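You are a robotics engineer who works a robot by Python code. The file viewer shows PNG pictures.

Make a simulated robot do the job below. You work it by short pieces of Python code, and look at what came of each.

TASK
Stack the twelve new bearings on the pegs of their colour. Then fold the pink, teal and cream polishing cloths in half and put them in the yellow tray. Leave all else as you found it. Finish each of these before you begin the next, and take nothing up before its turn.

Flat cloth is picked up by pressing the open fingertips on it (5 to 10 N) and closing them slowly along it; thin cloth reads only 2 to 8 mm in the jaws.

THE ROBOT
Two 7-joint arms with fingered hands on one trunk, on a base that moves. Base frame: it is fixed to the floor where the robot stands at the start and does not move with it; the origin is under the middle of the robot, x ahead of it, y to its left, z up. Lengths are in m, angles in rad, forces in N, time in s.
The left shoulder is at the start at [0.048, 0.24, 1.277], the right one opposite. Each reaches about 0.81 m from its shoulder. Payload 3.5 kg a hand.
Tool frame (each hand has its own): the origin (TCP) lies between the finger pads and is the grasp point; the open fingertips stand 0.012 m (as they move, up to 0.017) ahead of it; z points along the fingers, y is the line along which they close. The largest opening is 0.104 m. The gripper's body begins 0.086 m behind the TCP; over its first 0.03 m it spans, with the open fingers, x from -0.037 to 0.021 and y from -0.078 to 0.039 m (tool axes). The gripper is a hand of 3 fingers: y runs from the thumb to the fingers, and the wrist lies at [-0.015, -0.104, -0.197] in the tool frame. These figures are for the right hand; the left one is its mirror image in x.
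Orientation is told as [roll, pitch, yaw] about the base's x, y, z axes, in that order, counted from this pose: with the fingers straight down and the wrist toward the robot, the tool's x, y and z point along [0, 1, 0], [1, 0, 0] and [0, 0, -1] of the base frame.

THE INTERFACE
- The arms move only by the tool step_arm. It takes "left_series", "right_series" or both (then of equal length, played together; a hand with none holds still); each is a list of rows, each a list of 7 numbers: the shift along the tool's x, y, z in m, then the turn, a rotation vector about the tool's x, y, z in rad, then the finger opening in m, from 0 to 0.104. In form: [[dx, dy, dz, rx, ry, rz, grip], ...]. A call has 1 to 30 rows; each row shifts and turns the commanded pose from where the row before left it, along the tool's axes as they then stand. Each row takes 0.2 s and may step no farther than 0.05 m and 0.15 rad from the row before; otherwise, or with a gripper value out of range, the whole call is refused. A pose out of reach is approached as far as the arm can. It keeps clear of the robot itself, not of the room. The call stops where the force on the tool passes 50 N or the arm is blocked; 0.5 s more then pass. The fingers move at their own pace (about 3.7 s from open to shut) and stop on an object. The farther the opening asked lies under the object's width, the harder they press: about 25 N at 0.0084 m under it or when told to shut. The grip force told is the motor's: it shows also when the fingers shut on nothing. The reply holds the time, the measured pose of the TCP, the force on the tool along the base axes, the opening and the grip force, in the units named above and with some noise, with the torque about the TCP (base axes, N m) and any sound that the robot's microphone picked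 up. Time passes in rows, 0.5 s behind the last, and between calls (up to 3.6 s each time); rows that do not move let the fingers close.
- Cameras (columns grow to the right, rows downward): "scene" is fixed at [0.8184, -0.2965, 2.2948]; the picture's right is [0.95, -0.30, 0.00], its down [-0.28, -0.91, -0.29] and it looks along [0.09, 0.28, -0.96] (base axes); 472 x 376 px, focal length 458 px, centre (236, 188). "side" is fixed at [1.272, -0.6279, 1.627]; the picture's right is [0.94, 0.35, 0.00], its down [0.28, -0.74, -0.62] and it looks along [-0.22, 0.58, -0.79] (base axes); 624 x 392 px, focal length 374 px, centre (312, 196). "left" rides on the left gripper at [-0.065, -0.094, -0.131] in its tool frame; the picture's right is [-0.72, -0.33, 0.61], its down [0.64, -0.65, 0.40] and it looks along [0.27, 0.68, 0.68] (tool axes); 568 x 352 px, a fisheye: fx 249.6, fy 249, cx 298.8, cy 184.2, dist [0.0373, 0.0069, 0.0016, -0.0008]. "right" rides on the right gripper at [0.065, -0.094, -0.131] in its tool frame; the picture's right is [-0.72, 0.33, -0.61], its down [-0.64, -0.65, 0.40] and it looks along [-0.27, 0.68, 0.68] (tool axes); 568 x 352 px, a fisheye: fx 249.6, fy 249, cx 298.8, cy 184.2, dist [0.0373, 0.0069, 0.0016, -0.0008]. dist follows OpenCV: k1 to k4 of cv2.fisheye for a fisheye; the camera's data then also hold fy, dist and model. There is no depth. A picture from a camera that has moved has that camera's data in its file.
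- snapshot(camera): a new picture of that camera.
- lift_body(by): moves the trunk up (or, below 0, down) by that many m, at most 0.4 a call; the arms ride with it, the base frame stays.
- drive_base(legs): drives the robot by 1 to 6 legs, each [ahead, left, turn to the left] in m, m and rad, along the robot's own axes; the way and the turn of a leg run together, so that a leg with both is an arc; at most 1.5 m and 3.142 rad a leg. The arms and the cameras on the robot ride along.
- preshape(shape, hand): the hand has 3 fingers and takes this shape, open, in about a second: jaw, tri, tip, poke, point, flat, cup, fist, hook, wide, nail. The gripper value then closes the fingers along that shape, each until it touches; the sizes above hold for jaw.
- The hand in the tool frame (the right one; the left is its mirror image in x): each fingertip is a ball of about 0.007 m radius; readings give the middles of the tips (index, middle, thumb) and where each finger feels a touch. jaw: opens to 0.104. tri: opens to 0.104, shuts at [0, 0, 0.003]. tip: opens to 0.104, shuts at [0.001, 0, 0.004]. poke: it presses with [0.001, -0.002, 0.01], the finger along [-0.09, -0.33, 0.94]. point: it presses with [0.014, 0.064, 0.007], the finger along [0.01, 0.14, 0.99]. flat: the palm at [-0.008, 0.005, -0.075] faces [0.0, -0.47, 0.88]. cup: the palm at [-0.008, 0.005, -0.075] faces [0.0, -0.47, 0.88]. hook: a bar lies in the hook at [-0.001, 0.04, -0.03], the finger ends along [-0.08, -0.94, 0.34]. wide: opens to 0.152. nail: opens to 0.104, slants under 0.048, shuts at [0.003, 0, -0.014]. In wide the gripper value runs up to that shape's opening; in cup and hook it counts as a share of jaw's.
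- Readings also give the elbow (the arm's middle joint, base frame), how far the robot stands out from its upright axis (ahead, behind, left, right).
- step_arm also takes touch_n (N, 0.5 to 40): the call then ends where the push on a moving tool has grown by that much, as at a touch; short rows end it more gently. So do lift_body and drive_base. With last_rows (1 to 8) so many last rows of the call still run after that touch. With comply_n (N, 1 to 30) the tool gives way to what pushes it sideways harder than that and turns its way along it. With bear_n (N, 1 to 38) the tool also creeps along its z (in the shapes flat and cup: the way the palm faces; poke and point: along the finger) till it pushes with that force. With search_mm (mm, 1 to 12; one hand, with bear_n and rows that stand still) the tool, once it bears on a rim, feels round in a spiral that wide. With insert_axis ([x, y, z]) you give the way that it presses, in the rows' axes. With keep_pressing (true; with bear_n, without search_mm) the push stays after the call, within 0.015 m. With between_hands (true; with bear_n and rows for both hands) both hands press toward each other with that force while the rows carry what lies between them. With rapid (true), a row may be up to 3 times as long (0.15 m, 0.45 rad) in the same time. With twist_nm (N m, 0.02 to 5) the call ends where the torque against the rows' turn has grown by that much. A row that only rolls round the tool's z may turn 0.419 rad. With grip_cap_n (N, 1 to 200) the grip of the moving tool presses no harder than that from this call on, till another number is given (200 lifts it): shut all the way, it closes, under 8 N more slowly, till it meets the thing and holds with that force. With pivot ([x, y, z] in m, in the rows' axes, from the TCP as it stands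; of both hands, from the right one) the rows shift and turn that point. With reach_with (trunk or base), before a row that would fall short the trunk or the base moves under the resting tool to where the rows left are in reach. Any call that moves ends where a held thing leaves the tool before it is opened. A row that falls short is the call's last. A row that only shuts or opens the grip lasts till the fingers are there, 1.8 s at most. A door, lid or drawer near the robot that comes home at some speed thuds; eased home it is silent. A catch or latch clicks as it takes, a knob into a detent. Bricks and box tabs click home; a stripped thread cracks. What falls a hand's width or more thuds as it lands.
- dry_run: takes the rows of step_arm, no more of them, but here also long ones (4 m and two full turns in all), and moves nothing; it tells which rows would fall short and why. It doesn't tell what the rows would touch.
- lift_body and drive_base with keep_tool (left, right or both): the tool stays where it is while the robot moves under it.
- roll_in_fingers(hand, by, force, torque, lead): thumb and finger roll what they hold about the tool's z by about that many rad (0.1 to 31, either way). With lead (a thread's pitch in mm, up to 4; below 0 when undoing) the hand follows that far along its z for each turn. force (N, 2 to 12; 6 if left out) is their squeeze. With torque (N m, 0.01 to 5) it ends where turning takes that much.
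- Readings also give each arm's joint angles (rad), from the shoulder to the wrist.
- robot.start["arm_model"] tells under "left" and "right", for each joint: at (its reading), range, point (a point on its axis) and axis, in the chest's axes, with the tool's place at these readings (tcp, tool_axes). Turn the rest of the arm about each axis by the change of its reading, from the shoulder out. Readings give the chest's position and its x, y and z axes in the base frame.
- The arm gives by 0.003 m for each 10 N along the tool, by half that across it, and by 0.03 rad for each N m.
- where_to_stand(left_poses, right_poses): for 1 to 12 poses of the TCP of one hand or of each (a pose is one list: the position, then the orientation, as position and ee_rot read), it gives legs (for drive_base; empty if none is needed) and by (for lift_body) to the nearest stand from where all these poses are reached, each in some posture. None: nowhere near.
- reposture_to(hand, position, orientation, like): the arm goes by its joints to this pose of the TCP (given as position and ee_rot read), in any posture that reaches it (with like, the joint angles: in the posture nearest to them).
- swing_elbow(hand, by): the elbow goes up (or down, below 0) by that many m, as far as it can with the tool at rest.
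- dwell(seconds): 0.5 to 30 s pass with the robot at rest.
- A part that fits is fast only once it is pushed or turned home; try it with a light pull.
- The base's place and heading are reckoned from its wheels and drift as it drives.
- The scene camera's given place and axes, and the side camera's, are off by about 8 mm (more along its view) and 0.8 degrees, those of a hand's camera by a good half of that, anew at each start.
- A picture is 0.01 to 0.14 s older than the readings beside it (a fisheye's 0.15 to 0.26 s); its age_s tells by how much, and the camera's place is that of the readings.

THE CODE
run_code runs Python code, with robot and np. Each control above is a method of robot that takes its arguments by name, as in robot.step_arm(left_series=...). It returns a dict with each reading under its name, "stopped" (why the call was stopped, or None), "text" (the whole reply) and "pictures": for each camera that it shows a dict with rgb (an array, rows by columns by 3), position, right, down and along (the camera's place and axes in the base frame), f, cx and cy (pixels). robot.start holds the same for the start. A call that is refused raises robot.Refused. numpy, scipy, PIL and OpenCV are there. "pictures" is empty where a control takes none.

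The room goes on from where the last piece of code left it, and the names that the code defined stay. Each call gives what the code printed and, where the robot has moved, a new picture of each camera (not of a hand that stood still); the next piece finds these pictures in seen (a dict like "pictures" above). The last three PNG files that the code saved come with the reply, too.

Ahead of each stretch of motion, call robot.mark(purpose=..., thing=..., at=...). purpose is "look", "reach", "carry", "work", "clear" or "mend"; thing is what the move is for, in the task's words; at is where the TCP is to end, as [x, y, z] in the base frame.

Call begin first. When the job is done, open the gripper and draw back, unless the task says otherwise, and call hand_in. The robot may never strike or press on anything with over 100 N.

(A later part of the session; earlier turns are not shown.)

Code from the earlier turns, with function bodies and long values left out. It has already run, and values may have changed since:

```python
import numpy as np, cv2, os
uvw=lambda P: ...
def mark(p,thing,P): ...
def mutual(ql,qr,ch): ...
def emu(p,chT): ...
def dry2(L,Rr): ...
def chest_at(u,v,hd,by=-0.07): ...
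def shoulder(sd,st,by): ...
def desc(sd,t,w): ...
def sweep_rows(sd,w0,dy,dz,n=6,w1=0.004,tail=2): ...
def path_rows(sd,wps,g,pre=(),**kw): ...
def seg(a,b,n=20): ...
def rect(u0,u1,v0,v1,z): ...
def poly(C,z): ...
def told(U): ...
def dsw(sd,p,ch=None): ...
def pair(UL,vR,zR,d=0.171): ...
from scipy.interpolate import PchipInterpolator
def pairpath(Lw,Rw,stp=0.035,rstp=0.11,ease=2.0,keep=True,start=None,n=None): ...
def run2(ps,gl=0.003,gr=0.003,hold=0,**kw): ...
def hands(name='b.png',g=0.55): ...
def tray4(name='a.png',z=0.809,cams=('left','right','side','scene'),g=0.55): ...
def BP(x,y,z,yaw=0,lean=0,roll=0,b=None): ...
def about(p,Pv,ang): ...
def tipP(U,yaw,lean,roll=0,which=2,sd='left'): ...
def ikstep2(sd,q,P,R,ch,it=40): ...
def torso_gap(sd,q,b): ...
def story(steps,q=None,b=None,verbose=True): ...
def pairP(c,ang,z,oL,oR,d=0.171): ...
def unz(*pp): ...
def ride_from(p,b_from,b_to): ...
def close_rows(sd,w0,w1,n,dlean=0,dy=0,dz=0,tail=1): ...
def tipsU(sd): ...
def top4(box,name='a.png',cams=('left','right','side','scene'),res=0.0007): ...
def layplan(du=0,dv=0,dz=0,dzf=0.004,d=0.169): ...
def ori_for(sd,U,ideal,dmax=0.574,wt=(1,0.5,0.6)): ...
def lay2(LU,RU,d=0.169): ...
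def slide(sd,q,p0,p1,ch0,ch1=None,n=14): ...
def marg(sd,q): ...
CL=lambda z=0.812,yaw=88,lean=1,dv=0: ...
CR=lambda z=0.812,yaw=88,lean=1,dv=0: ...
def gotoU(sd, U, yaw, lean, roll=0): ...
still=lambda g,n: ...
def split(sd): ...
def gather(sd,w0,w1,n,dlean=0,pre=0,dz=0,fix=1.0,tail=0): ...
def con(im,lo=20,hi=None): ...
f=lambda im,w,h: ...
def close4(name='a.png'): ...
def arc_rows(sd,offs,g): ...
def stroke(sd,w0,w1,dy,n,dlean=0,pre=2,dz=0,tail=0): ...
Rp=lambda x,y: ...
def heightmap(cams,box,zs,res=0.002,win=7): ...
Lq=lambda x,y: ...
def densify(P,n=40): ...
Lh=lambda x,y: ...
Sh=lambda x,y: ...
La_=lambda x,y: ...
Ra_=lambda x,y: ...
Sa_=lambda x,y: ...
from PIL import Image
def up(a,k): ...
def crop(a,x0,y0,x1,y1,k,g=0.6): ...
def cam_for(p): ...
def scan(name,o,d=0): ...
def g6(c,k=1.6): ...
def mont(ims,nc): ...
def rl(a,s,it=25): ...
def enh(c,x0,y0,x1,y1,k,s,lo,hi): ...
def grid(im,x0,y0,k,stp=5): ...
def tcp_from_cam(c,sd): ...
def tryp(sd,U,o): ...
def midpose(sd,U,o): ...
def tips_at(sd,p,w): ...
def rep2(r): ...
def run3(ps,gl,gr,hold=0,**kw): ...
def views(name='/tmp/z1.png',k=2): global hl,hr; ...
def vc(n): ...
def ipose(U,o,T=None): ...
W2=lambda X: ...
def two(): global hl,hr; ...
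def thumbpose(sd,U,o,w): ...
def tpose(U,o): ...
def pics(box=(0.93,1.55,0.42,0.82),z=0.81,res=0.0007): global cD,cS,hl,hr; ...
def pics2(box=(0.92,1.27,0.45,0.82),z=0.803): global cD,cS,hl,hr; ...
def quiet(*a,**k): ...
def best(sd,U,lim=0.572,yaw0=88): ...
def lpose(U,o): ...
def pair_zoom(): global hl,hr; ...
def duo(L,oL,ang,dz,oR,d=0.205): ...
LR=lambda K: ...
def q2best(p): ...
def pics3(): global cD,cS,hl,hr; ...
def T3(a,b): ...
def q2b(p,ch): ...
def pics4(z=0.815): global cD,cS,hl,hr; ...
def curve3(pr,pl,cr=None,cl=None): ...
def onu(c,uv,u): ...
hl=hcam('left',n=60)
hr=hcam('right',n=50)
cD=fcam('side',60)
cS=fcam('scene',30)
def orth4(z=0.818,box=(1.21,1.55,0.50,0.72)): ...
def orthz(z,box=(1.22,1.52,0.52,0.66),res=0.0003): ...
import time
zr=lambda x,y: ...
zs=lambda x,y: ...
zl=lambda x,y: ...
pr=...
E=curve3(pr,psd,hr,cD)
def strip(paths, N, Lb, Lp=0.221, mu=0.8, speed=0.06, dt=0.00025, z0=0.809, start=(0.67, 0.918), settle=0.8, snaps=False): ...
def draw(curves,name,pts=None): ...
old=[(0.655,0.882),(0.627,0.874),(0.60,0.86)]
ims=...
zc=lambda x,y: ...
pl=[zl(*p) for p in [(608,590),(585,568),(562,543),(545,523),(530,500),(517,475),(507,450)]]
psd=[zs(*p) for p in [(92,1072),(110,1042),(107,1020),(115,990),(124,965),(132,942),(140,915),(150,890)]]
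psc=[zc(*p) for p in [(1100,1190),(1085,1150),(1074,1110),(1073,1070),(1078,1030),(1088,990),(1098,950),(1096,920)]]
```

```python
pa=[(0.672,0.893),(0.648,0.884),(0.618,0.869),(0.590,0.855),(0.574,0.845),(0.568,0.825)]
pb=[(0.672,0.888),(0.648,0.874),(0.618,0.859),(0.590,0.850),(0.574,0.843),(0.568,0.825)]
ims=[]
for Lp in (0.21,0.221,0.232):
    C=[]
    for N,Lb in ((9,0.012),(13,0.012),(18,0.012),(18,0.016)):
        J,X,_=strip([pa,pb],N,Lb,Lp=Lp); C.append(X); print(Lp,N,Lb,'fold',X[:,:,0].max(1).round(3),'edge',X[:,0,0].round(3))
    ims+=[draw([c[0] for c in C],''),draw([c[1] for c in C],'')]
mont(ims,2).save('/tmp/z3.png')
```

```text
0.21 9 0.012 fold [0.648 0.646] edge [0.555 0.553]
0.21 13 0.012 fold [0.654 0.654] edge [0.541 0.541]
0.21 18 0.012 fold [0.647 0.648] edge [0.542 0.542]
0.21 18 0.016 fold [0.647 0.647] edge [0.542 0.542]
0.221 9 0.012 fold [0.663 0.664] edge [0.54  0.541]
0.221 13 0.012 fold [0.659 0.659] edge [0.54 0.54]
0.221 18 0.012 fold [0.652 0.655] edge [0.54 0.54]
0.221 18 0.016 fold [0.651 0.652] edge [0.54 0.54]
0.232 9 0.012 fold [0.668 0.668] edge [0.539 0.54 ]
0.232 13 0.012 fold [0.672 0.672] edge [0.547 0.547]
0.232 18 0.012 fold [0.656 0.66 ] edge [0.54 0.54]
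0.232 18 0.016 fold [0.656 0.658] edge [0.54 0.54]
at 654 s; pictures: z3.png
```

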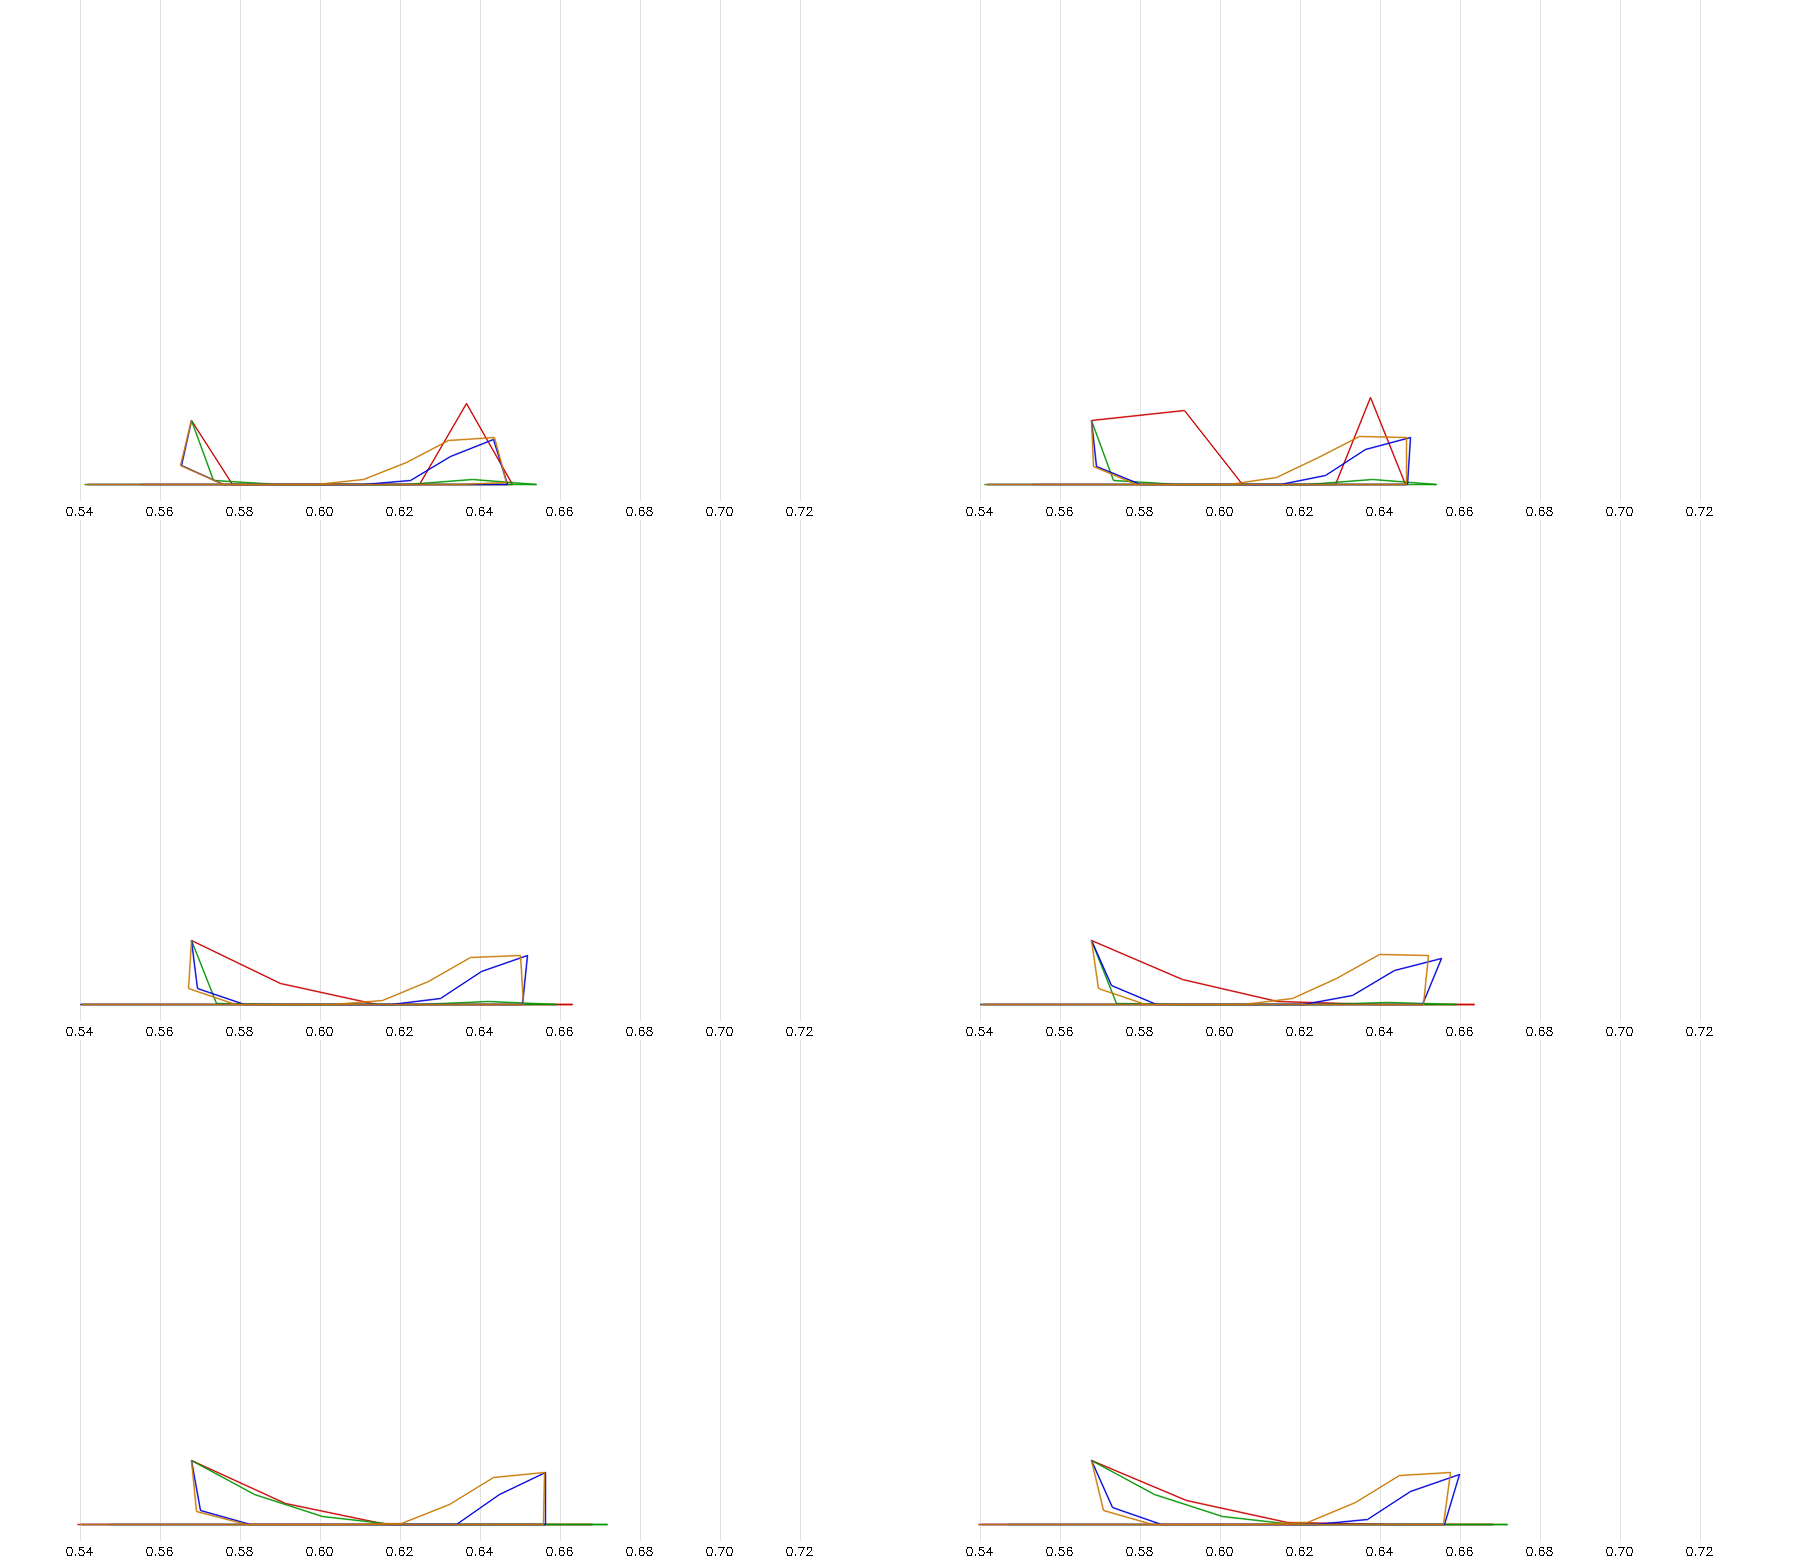

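```python
K=[(lpose([1.260,0.677,0.904],(64,4,-31)),tpose([1.472,0.673,0.893],(74,19.5,-38))),
   (lpose([1.261,0.650,0.886],(63,3,-31)),tpose([1.473,0.650,0.880],(76,15,-38))),
   (lpose([1.262,0.620,0.870],(62,2,-31)),tpose([1.474,0.621,0.865],(78,10,-37))),
   (lpose([1.264,0.594,0.859],(61,2,-31)),tpose([1.476,0.598,0.856],(80,6,-36)))]
q,w=story([('go',LR(K))]); print(w)
ps=pairpath(*LR(K),stp=0.010,rstp=0.05,ease=2)
d=dry2(ps['left'],ps['right']); print(d,len(ps['left']))
if w>0.035 and d==['every row is in reach']:
    mark('mend','cream polishing cloth',K[-1][0][0])
    r=run3(ps,0.0,0.0,hold=1)
    pics4(); orth4(0.818)
```

```text
go cab/fan/wall/mutual/torso [0.049 0.092 0.065 0.051 0.075] err 0.0002 
   L [1.25 0.59 0.86] elb [0.83 0.53 1.09] [ 1.29 -0.28 -1.58  0.67  0.62 -0.64  1.61] 
   R [1.47 0.6  0.86] elb [1.25 0.25 1.11] [ 1.35  0.54 -1.59  0.84  0.55 -0.54  0.38]
0.079
['every row is in reach'] 15
t 657.6 None
  left [1.2533 0.5952 0.8616] F [1.1, -0.1, -0.8] w 0.0065 gf 7.8 elb [0.83 0.53 1.09] tips [[1.269, 0.599, 0.86], [1.228, 0.609, 0.908], [1.26, 0.587, 0.859]]
  right [1.4662 0.5981 0.8582] F [1.1, -1.0, 1.0] w 0.0046 gf 3.5 elb [1.25 0.25 1.12] tips [[1.478, 0.604, 0.856], [1.449, 0.594, 0.907], [1.476, 0.588, 0.856]]
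   {'cab': 0.049, 'fan': 0.094, 'wall': 0.26, 'tab': 0.064} []
at 658 s; pictures: scene, right, left, side, z1.png, z2.png
```

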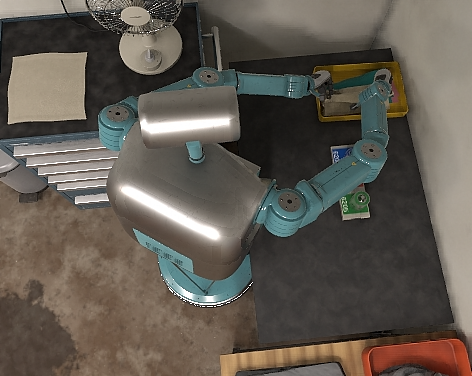

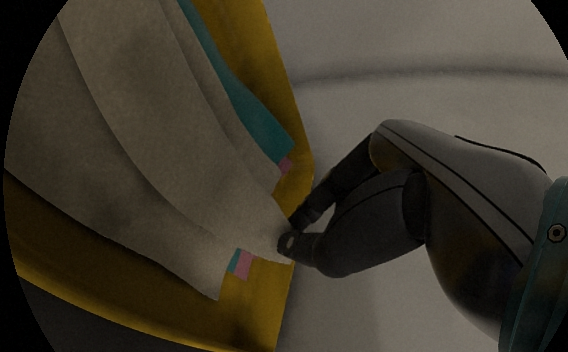

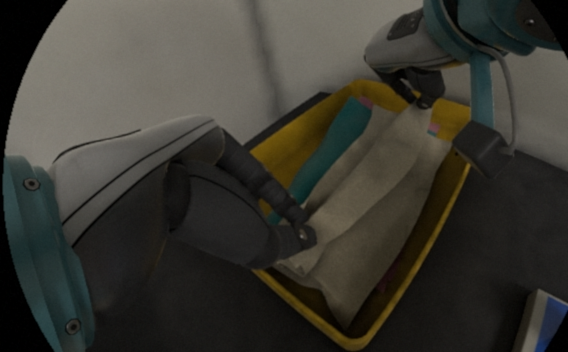

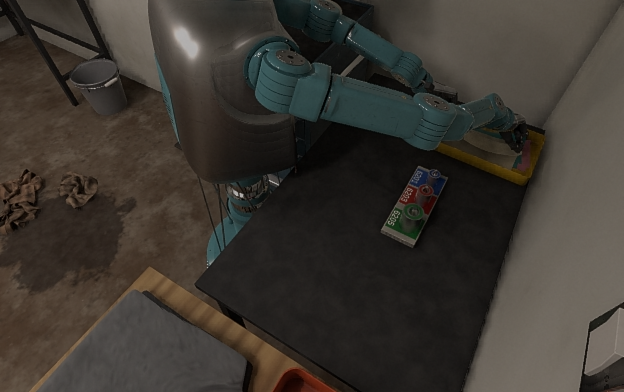

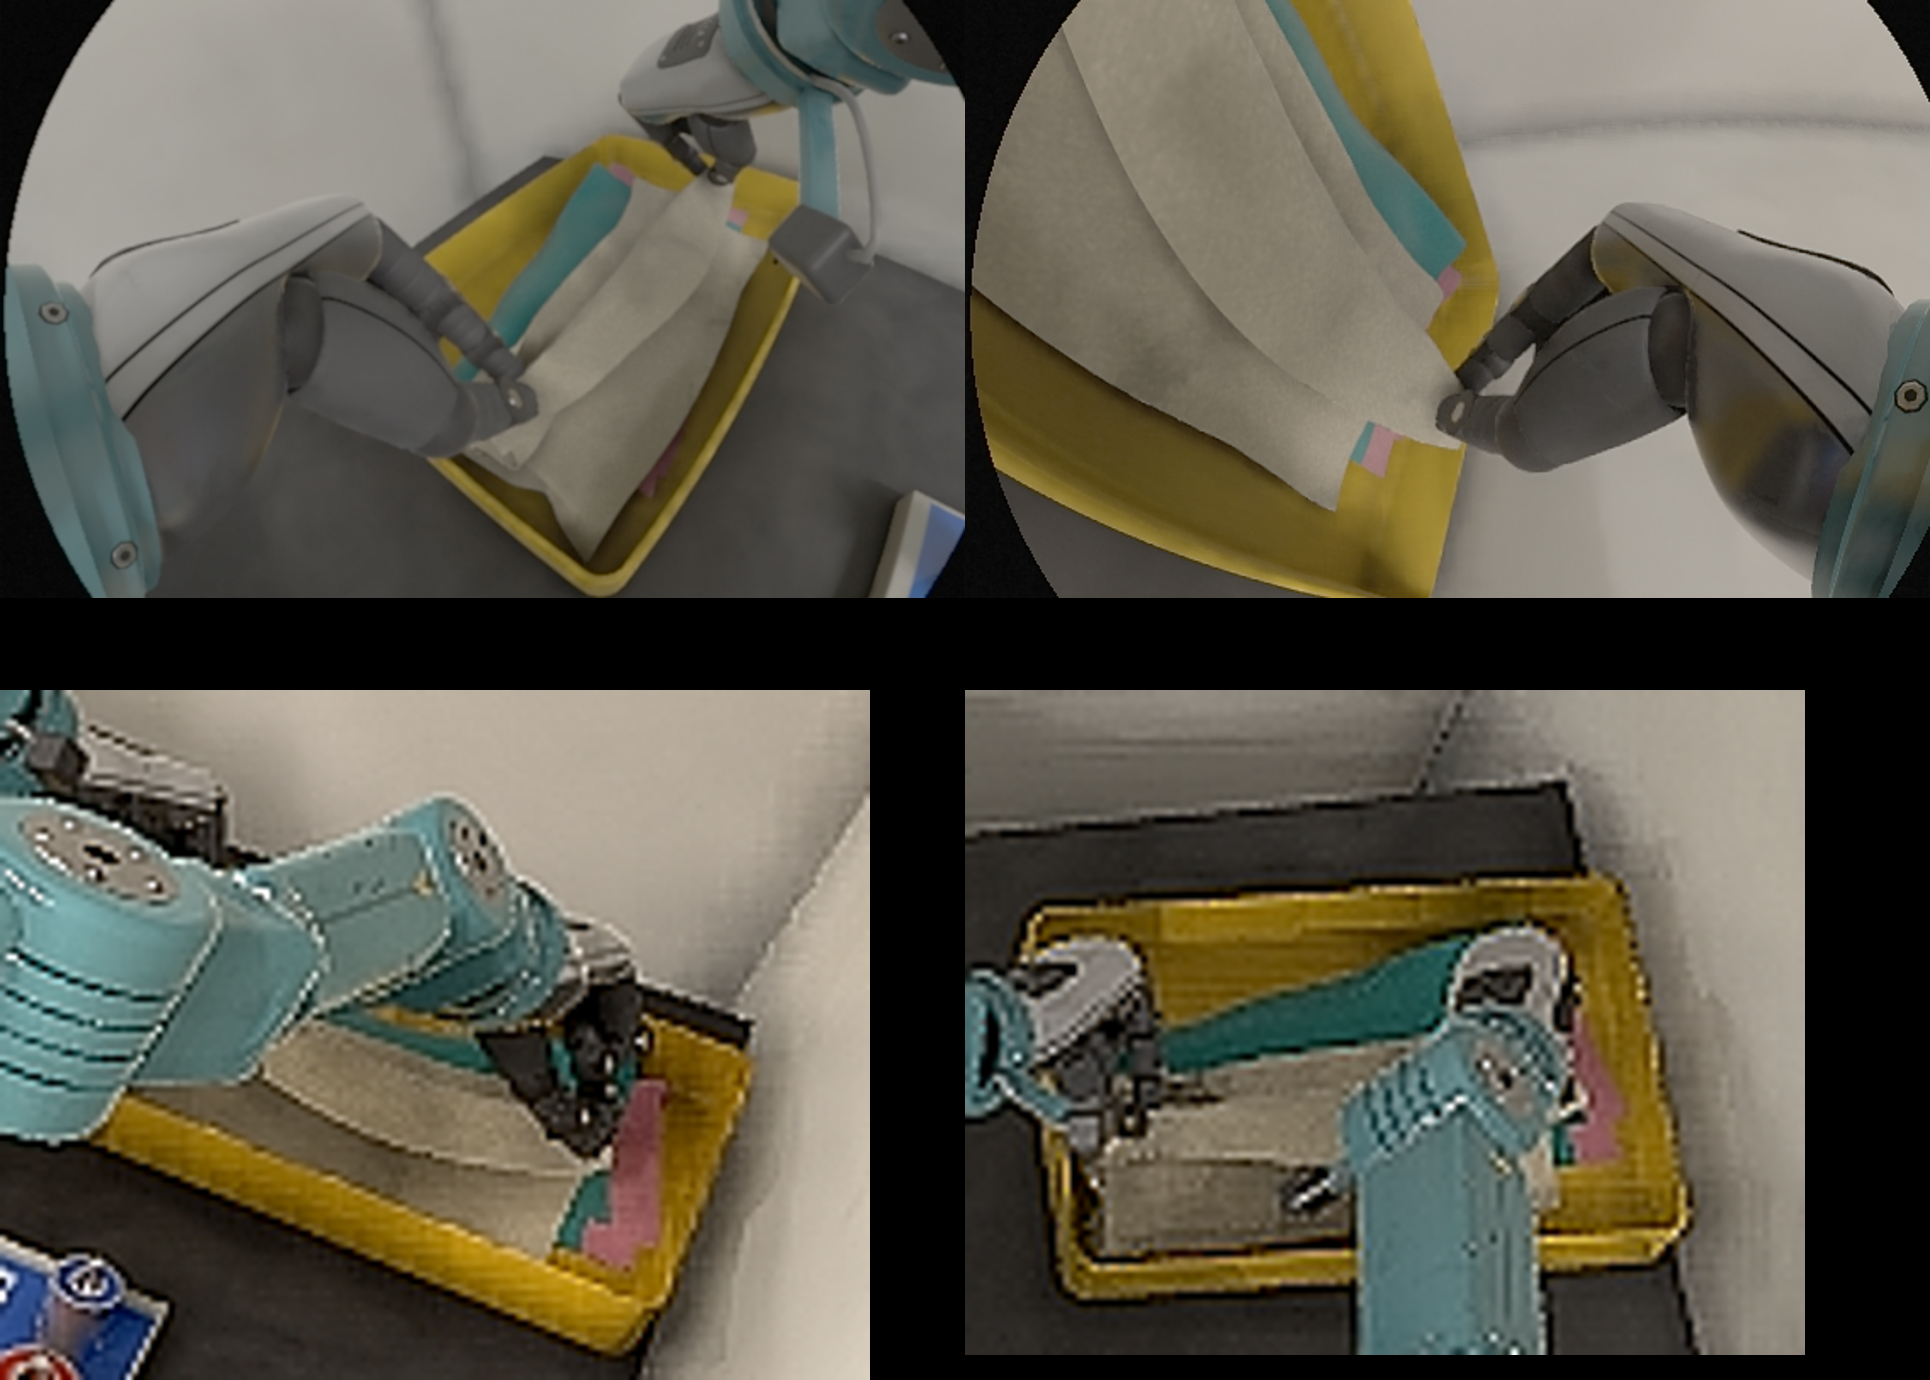

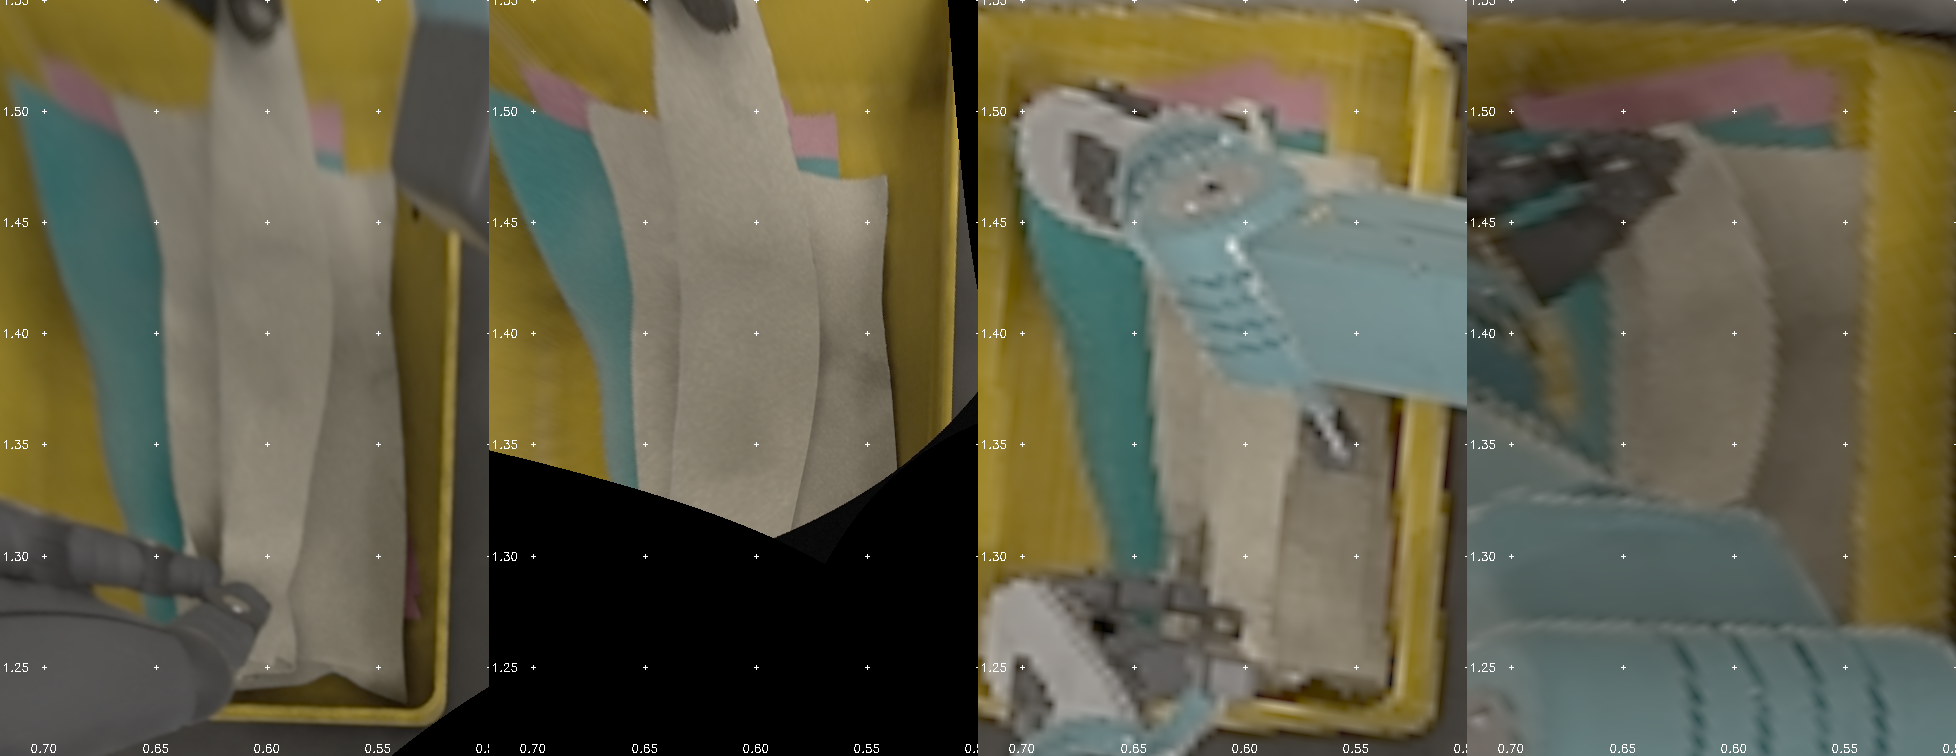

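```python
mont([grid(enh(hl,240,180,380,340,7,0.6,25,130),240,180,7,10),grid(enh(cS,308,70,365,122,16,0.6,5,230),308,70,16,5)],2).save('/tmp/z3.png')
Image.fromarray(orthz(0.83,(1.22,1.52,0.52,0.68),0.00033)).save('/tmp/z4.png')
```

```text
at 658 s; pictures: z3.png, z4.png
```

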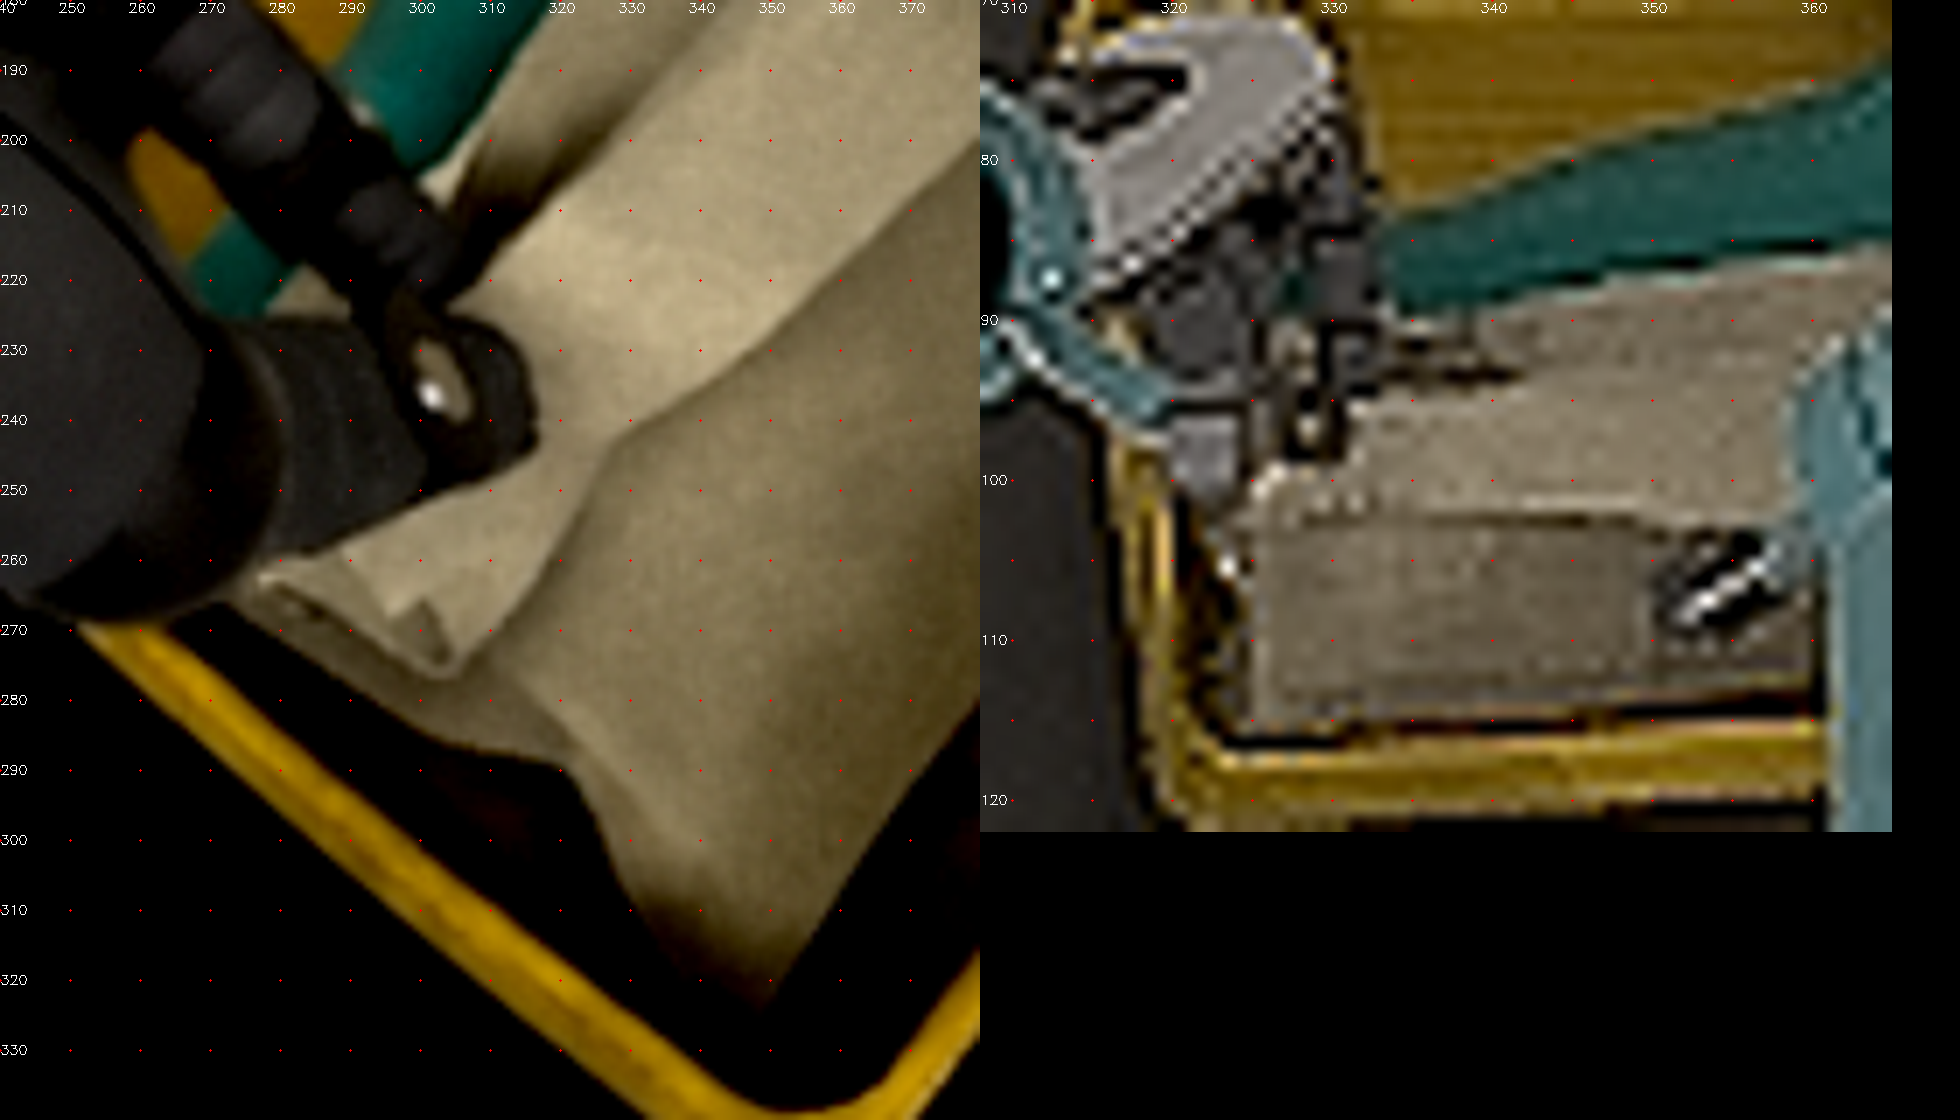

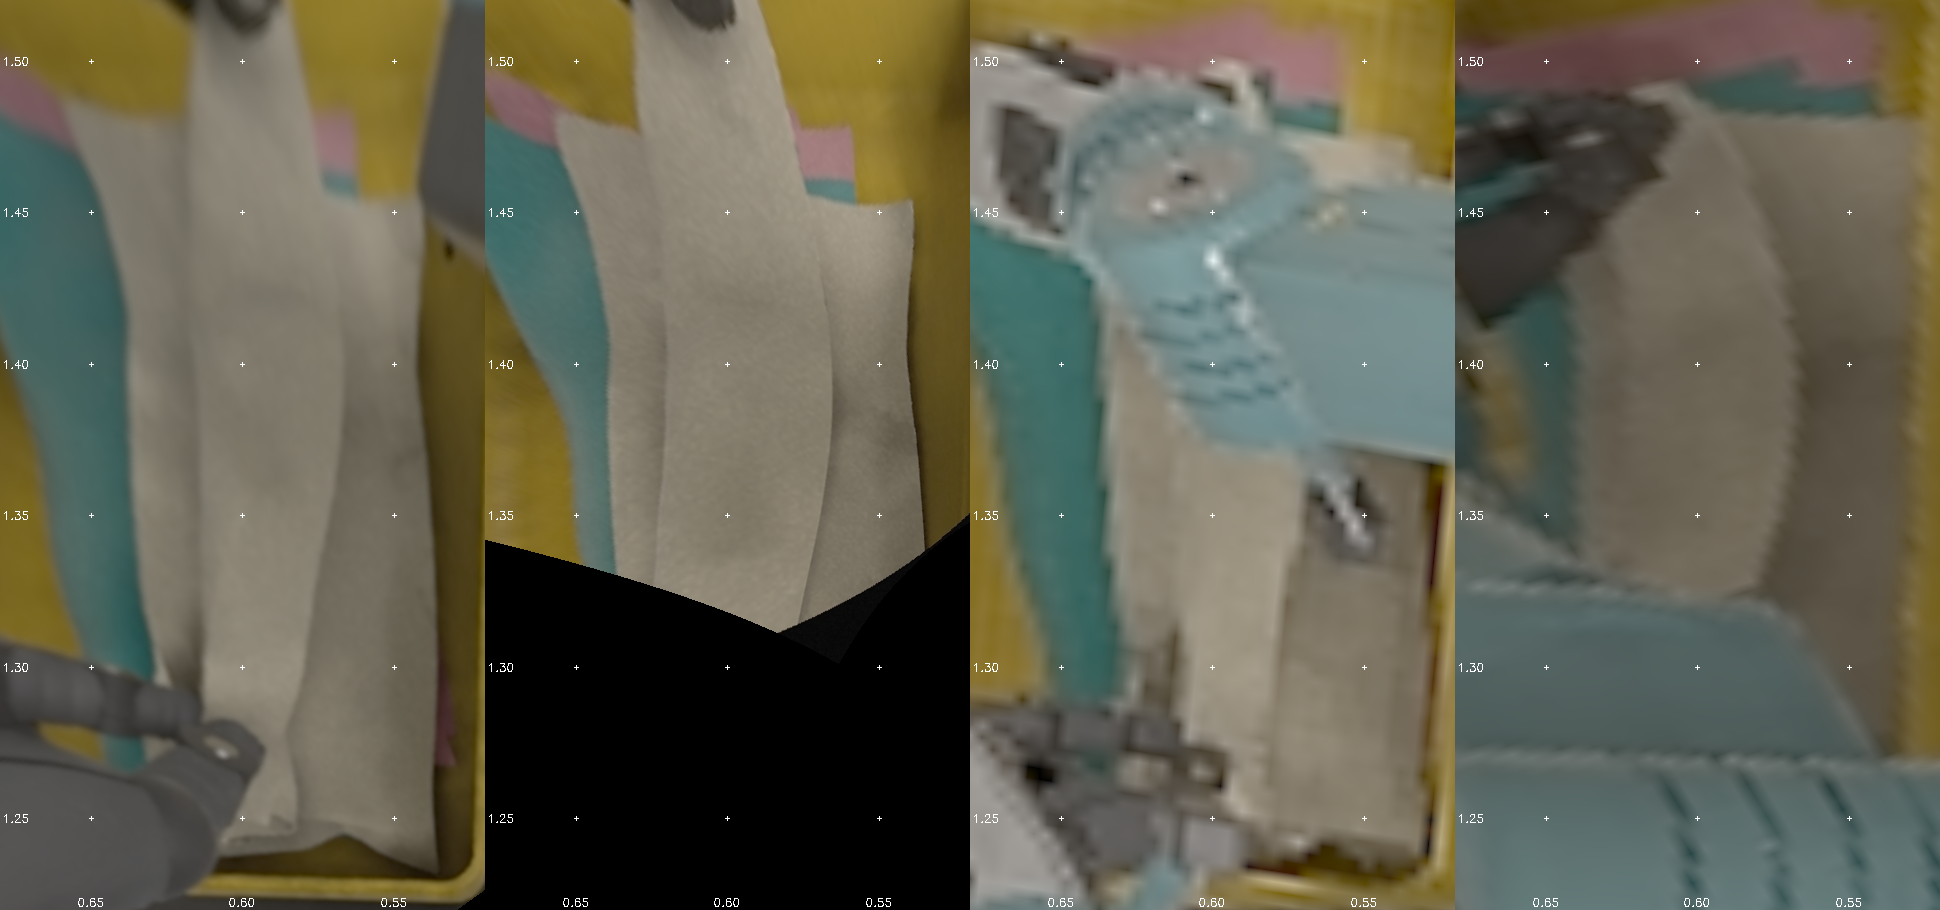

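```python
for v,z in ((0.682,0.895),(0.686,0.875),(0.692,0.87)):
    print(v,z,'R',[round(float(dsw('right',tpose([1.471,v,z],o))),3) for o in ((74,22,-38),(74,26,-38),(76,30,-38),(78,34,-38),(78,30,-42))])
for v,z in ((0.692,0.905),(0.70,0.885),(0.703,0.868)):
    print(v,z,'L',[round(float(dsw('left',lpose([1.257,v,z],o))),3) for o in ((64,6,-31),(64,10,-31),(64,14,-31),(64,18,-31))])
KA=[(lpose([1.261,0.610,0.903],(62,2,-31)),tpose([1.474,0.615,0.893],(78,10,-37))),
   (lpose([1.259,0.642,0.932],(63,3,-31)),tpose([1.473,0.644,0.918],(76,14,-38))),
   (lpose([1.257,0.676,0.929],(64,6,-31)),tpose([1.472,0.672,0.916],(75,20,-38))),
   (lpose([1.257,0.694,0.902],(64,11,-31)),tpose([1.471,0.683,0.895],(76,26,-38))),
   (lpose([1.257,0.703,0.874],(64,15,-31)),tpose([1.471,0.688,0.874],(77,31,-38)))]
q,w=story([('go',LR(KA[:3])),('go',LR(KA[3:]))]); print(w)
ps=pairpath(*LR(KA),stp=0.013,rstp=0.06,ease=2)
print(dry2(ps['left'],ps['right']),len(ps['left']))
for nm,(P,R),c in [('R',KA[-1][1],[0.065,-0.094,-0.131]),('L',KA[-1][0],[-0.065,-0.094,-0.131])]:
    print(nm,'cam',np.round(uvw(P+R@np.array(c)),3),'wrist',np.round(uvw(P+R@np.array([0,-0.104,-0.197])),3),'thumb base',np.round(uvw(P+R@np.array([0,-0.06,-0.06])),3))
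```

```text
0.682 0.895 R [0.582, 0.579, 0.576, 0.575, 0.577]
0.686 0.875 R [0.592, 0.589, 0.587, 0.586, 0.588]
0.692 0.87 R [0.598, 0.596, 0.593, 0.592, 0.594]
0.692 0.905 L [0.577, 0.571, 0.566, 0.562]
0.7 0.885 L [0.585, 0.58, 0.576, 0.572]
0.703 0.868 L [0.592, 0.587, 0.583, 0.579]
go cab/fan/wall/mutual/torso [0.055 0.079 0.064 0.058 0.08 ] err 0.0002 
   L [1.25 0.68 0.93] elb [0.82 0.56 1.13] [ 1.43 -0.18 -1.54  0.69  0.73 -0.66  1.51] 
   R [1.46 0.67 0.92] elb [1.21 0.3  1.12] [ 1.39  0.33 -1.54  0.61  0.2  -0.51  0.76]
go cab/fan/wall/mutual/torso [0.054 0.083 0.067 0.06  0.072] err 0.0065 
   L [1.25 0.7  0.88] elb [0.84 0.52 1.1 ] [ 1.31 -0.31 -1.61  0.33  0.48 -0.36  1.63] 
   R [1.46 0.68 0.88] elb [1.16 0.33 1.08] [ 1.25  0.13 -1.32  0.18 -0.9  -0.27  1.7 ]
0.03452489863270919
['right hand would fall short: row 16 (row 16: the arm is stretched; short by 0.008 m and 0.035 rad; the last pose is in reach with the trunk moved by -0.1 m; with reach_with the robot looks for a place from which the rows are in reach)'] 17
R cam [1.306 0.607 0.882] wrist [1.304 0.55  0.956] thumb base [1.407 0.622 0.886]
L cam [1.178 0.593 0.993] wrist [1.091 0.618 1.013] thumb base [1.186 0.653 0.911]
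at 658 s; pictures: scene, side
```

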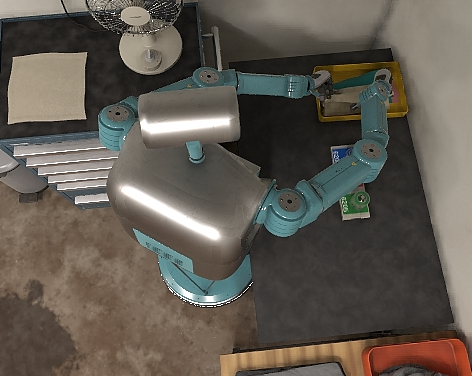

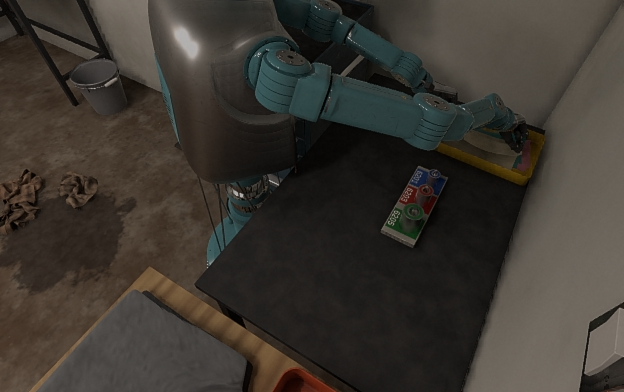

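```python
import scipy.sparse as sp
def mesh(n=11,S=0.248,diag=0):
    l=S/(n-1); I=lambda r,c:r*n+c; T=[]
    for r in range(n-1):
        for c in range(n-1):
            d=diag if diag<2 else (r+c)%2
            T+= [(I(r,c),I(r,c+1),I(r+1,c+1)),(I(r,c),I(r+1,c+1),I(r+1,c))] if d==0 else [(I(r,c),I(r,c+1),I(r+1,c)),(I(r,c+1),I(r+1,c+1),I(r+1,c))]
    X0=np.array([[c*l,r*l] for r in range(n) for c in range(n)]); ed={}
    for t in T:
        for k in range(3): ed.setdefault(tuple(sorted((t[k],t[(k+1)%3]))),[]).append(t[(k+2)%3])
    Ed=np.array(list(ed)); Q=np.zeros((n*n,n*n))
    cot=lambda a,b:(a@b)/abs(a[0]*b[1]-a[1]*b[0])
    for (a,b),o in ed.items():
        if len(o)<2: continue
        x0,x1,x2,x3=X0[[a,b,o[0],o[1]]]; e0=x1-x0
        c01=cot(e0,x2-x0); c02=cot(e0,x3-x0); c03=cot(-e0,x2-x1); c04=cot(-e0,x3-x1)
        k=np.array([c03+c04,c01+c02,-c01-c03,-c02-c04]); ii=[a,b,o[0],o[1]]
        Q[np.ix_(ii,ii)]+=np.outer(k,k)/l**2
    Dm=np.zeros((len(Ed),n*n)); Dm[np.arange(len(Ed)),Ed[:,0]]=-1; Dm[np.arange(len(Ed)),Ed[:,1]]=1
    return X0,np.array(T),sp.csr_matrix(Dm),np.linalg.norm(Dm@X0,axis=1),sp.csr_matrix(Q/l**2),l
def sim3(cases,n=11,diag=0,dt=5e-4,speed=0.06,settle=1.0,init=None,damp=6,snap=None):
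    # case: dict(L=[...],R=[...],Lb,mu,pl=(r,c),pr=(r,c)); waypoints incl. start
    X0,T,Dm,L0,Q,l=mesh(n,diag=diag); M=len(cases); N=n*n; DT=Dm.T.tocsr()
    X=np.zeros((N,M,3)); row=np.arange(N)//n; rng=np.random.default_rng(0)
    pl=np.array([c['pl'][0]*n+c['pl'][1] for c in cases]); pr=np.array([c['pr'][0]*n+c['pr'][1] for c in cases]); mm=np.arange(M)
    for m,c in enumerate(cases):
        s=X0[:,1]; sr=0.205; a=np.minimum(s,0.10); b=np.clip(s-0.10,0,sr-0.10); h=np.maximum(s-sr,0)
        X[:,m]=np.c_[1.237+X0[:,0],0.54+a+b*0.28-h*0.9,0.81+b*0.96-h*0.43]+rng.normal(0,1e-4,(N,3))
    if init is not None: X=init.copy()
    Hs=[];Tm=0
    for m,c in enumerate(cases):
        Lw=np.array(c['L'],float); Rw=np.array(c['R'],float); d=np.maximum(np.linalg.norm(np.diff(Lw,axis=0),axis=1),np.linalg.norm(np.diff(Rw,axis=0),axis=1))/speed+1e-3
        t=np.r_[0,settle*0.5,settle,settle+np.cumsum(d)]; W=np.c_[np.r_[[X[pl[m],m]],Lw[:1],Lw],np.r_[[X[pr[m],m]],Rw[:1],Rw]]; Hs.append((t,W)); Tm=max(Tm,t[-1])
    tt=np.arange(0,Tm+0.5,dt); H=np.array([PchipInterpolator(t,W)(np.minimum(tt,t[-1])) for t,W in Hs]).transpose(1,0,2)
    kb=np.array([9.81*c['Lb']**3 for c in cases])[None,:,None]; mu=np.array([c['mu'] for c in cases])[None,:]; ks=0.12/dt**2
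    mass=np.ones((n,n)); mass=mass.ravel()[:,None,None]; V=np.zeros_like(X); z0=(0.81+0.0004*np.maximum(row-4,0))[:,None]; J=None
    for it in range(len(tt)):
        E=(Dm@X.reshape(N,-1)).reshape(-1,M,3); dv=(Dm@V.reshape(N,-1)).reshape(-1,M,3); Ln=np.sqrt((E*E).sum(2,keepdims=True)); t=E/Ln
        f=(ks*(Ln-L0[:,None,None])+0.05/dt*(dv*t).sum(2,keepdims=True))*t
        F=-(DT@f.reshape(len(L0),-1)).reshape(N,M,3)-kb*(Q@X.reshape(N,-1)).reshape(N,M,3)
        V+=dt*(F-damp*V); V[...,2]-=9.81*dt
        c_=np.maximum((z0-X[...,2])/dt-V[...,2],0); V[...,2]+=c_; vt=np.hypot(V[...,0],V[...,1])+1e-12; k=np.maximum(1-mu*np.minimum(c_,0.2)/vt,0); V[...,0]*=k; V[...,1]*=k
        V[pl,mm]=(H[it,:,:3]-X[pl,mm])/dt; V[pr,mm]=(H[it,:,3:]-X[pr,mm])/dt; X=X+dt*V
        if it==int(settle/dt): J=X.copy()
    return J,X
def prof(X,n=11,cols=(0,2,5,8,10)): G=X.reshape(n,n,3); return draw([G[:,c,1:] for c in cols],'').crop((0,0,760,520)).resize((475,325))
L0p=[(1.260,0.672,0.936),(1.260,0.677,0.904),(1.261,0.650,0.886),(1.262,0.620,0.870),(1.264,0.594,0.859)]
R0p=[(1.472,0.670,0.918),(1.472,0.673,0.893),(1.473,0.650,0.880),(1.474,0.621,0.865),(1.476,0.598,0.856)]
t0=time.time(); ims=[]
for dg in (0,1):
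    cs=[dict(L=L0p,R=R0p,Lb=Lb,mu=0.8,pl=pl,pr=(9,10)) for Lb in(0.008,0.014) for pl in((9,1),(8,1))]
    J,X=sim3(cs,diag=dg); ims+=[prof(J[:,m]) for m in range(4)]+[prof(X[:,m]) for m in range(4)]
    print(dg,[X[:,m].reshape(11,11,3)[:,:,1].max(0)[[0,2,5,8,10]].round(3).tolist() for m in range(4)])
mont(ims,4).save('/tmp/z3.png'); print(time.time()-t0)
```

```text
0 [[0.659, 0.662, 0.667, 0.669, 0.671], [0.624, 0.639, 0.663, 0.676, 0.681], [0.658, 0.661, 0.665, 0.669, 0.67], [0.645, 0.654, 0.666, 0.674, 0.678]]
1 [[0.657, 0.661, 0.665, 0.67, 0.673], [0.638, 0.65, 0.666, 0.675, 0.678], [0.658, 0.661, 0.665, 0.67, 0.673], [0.653, 0.663, 0.669, 0.674, 0.677]]
2.1753203868865967
at 658 s; pictures: z3.png
```

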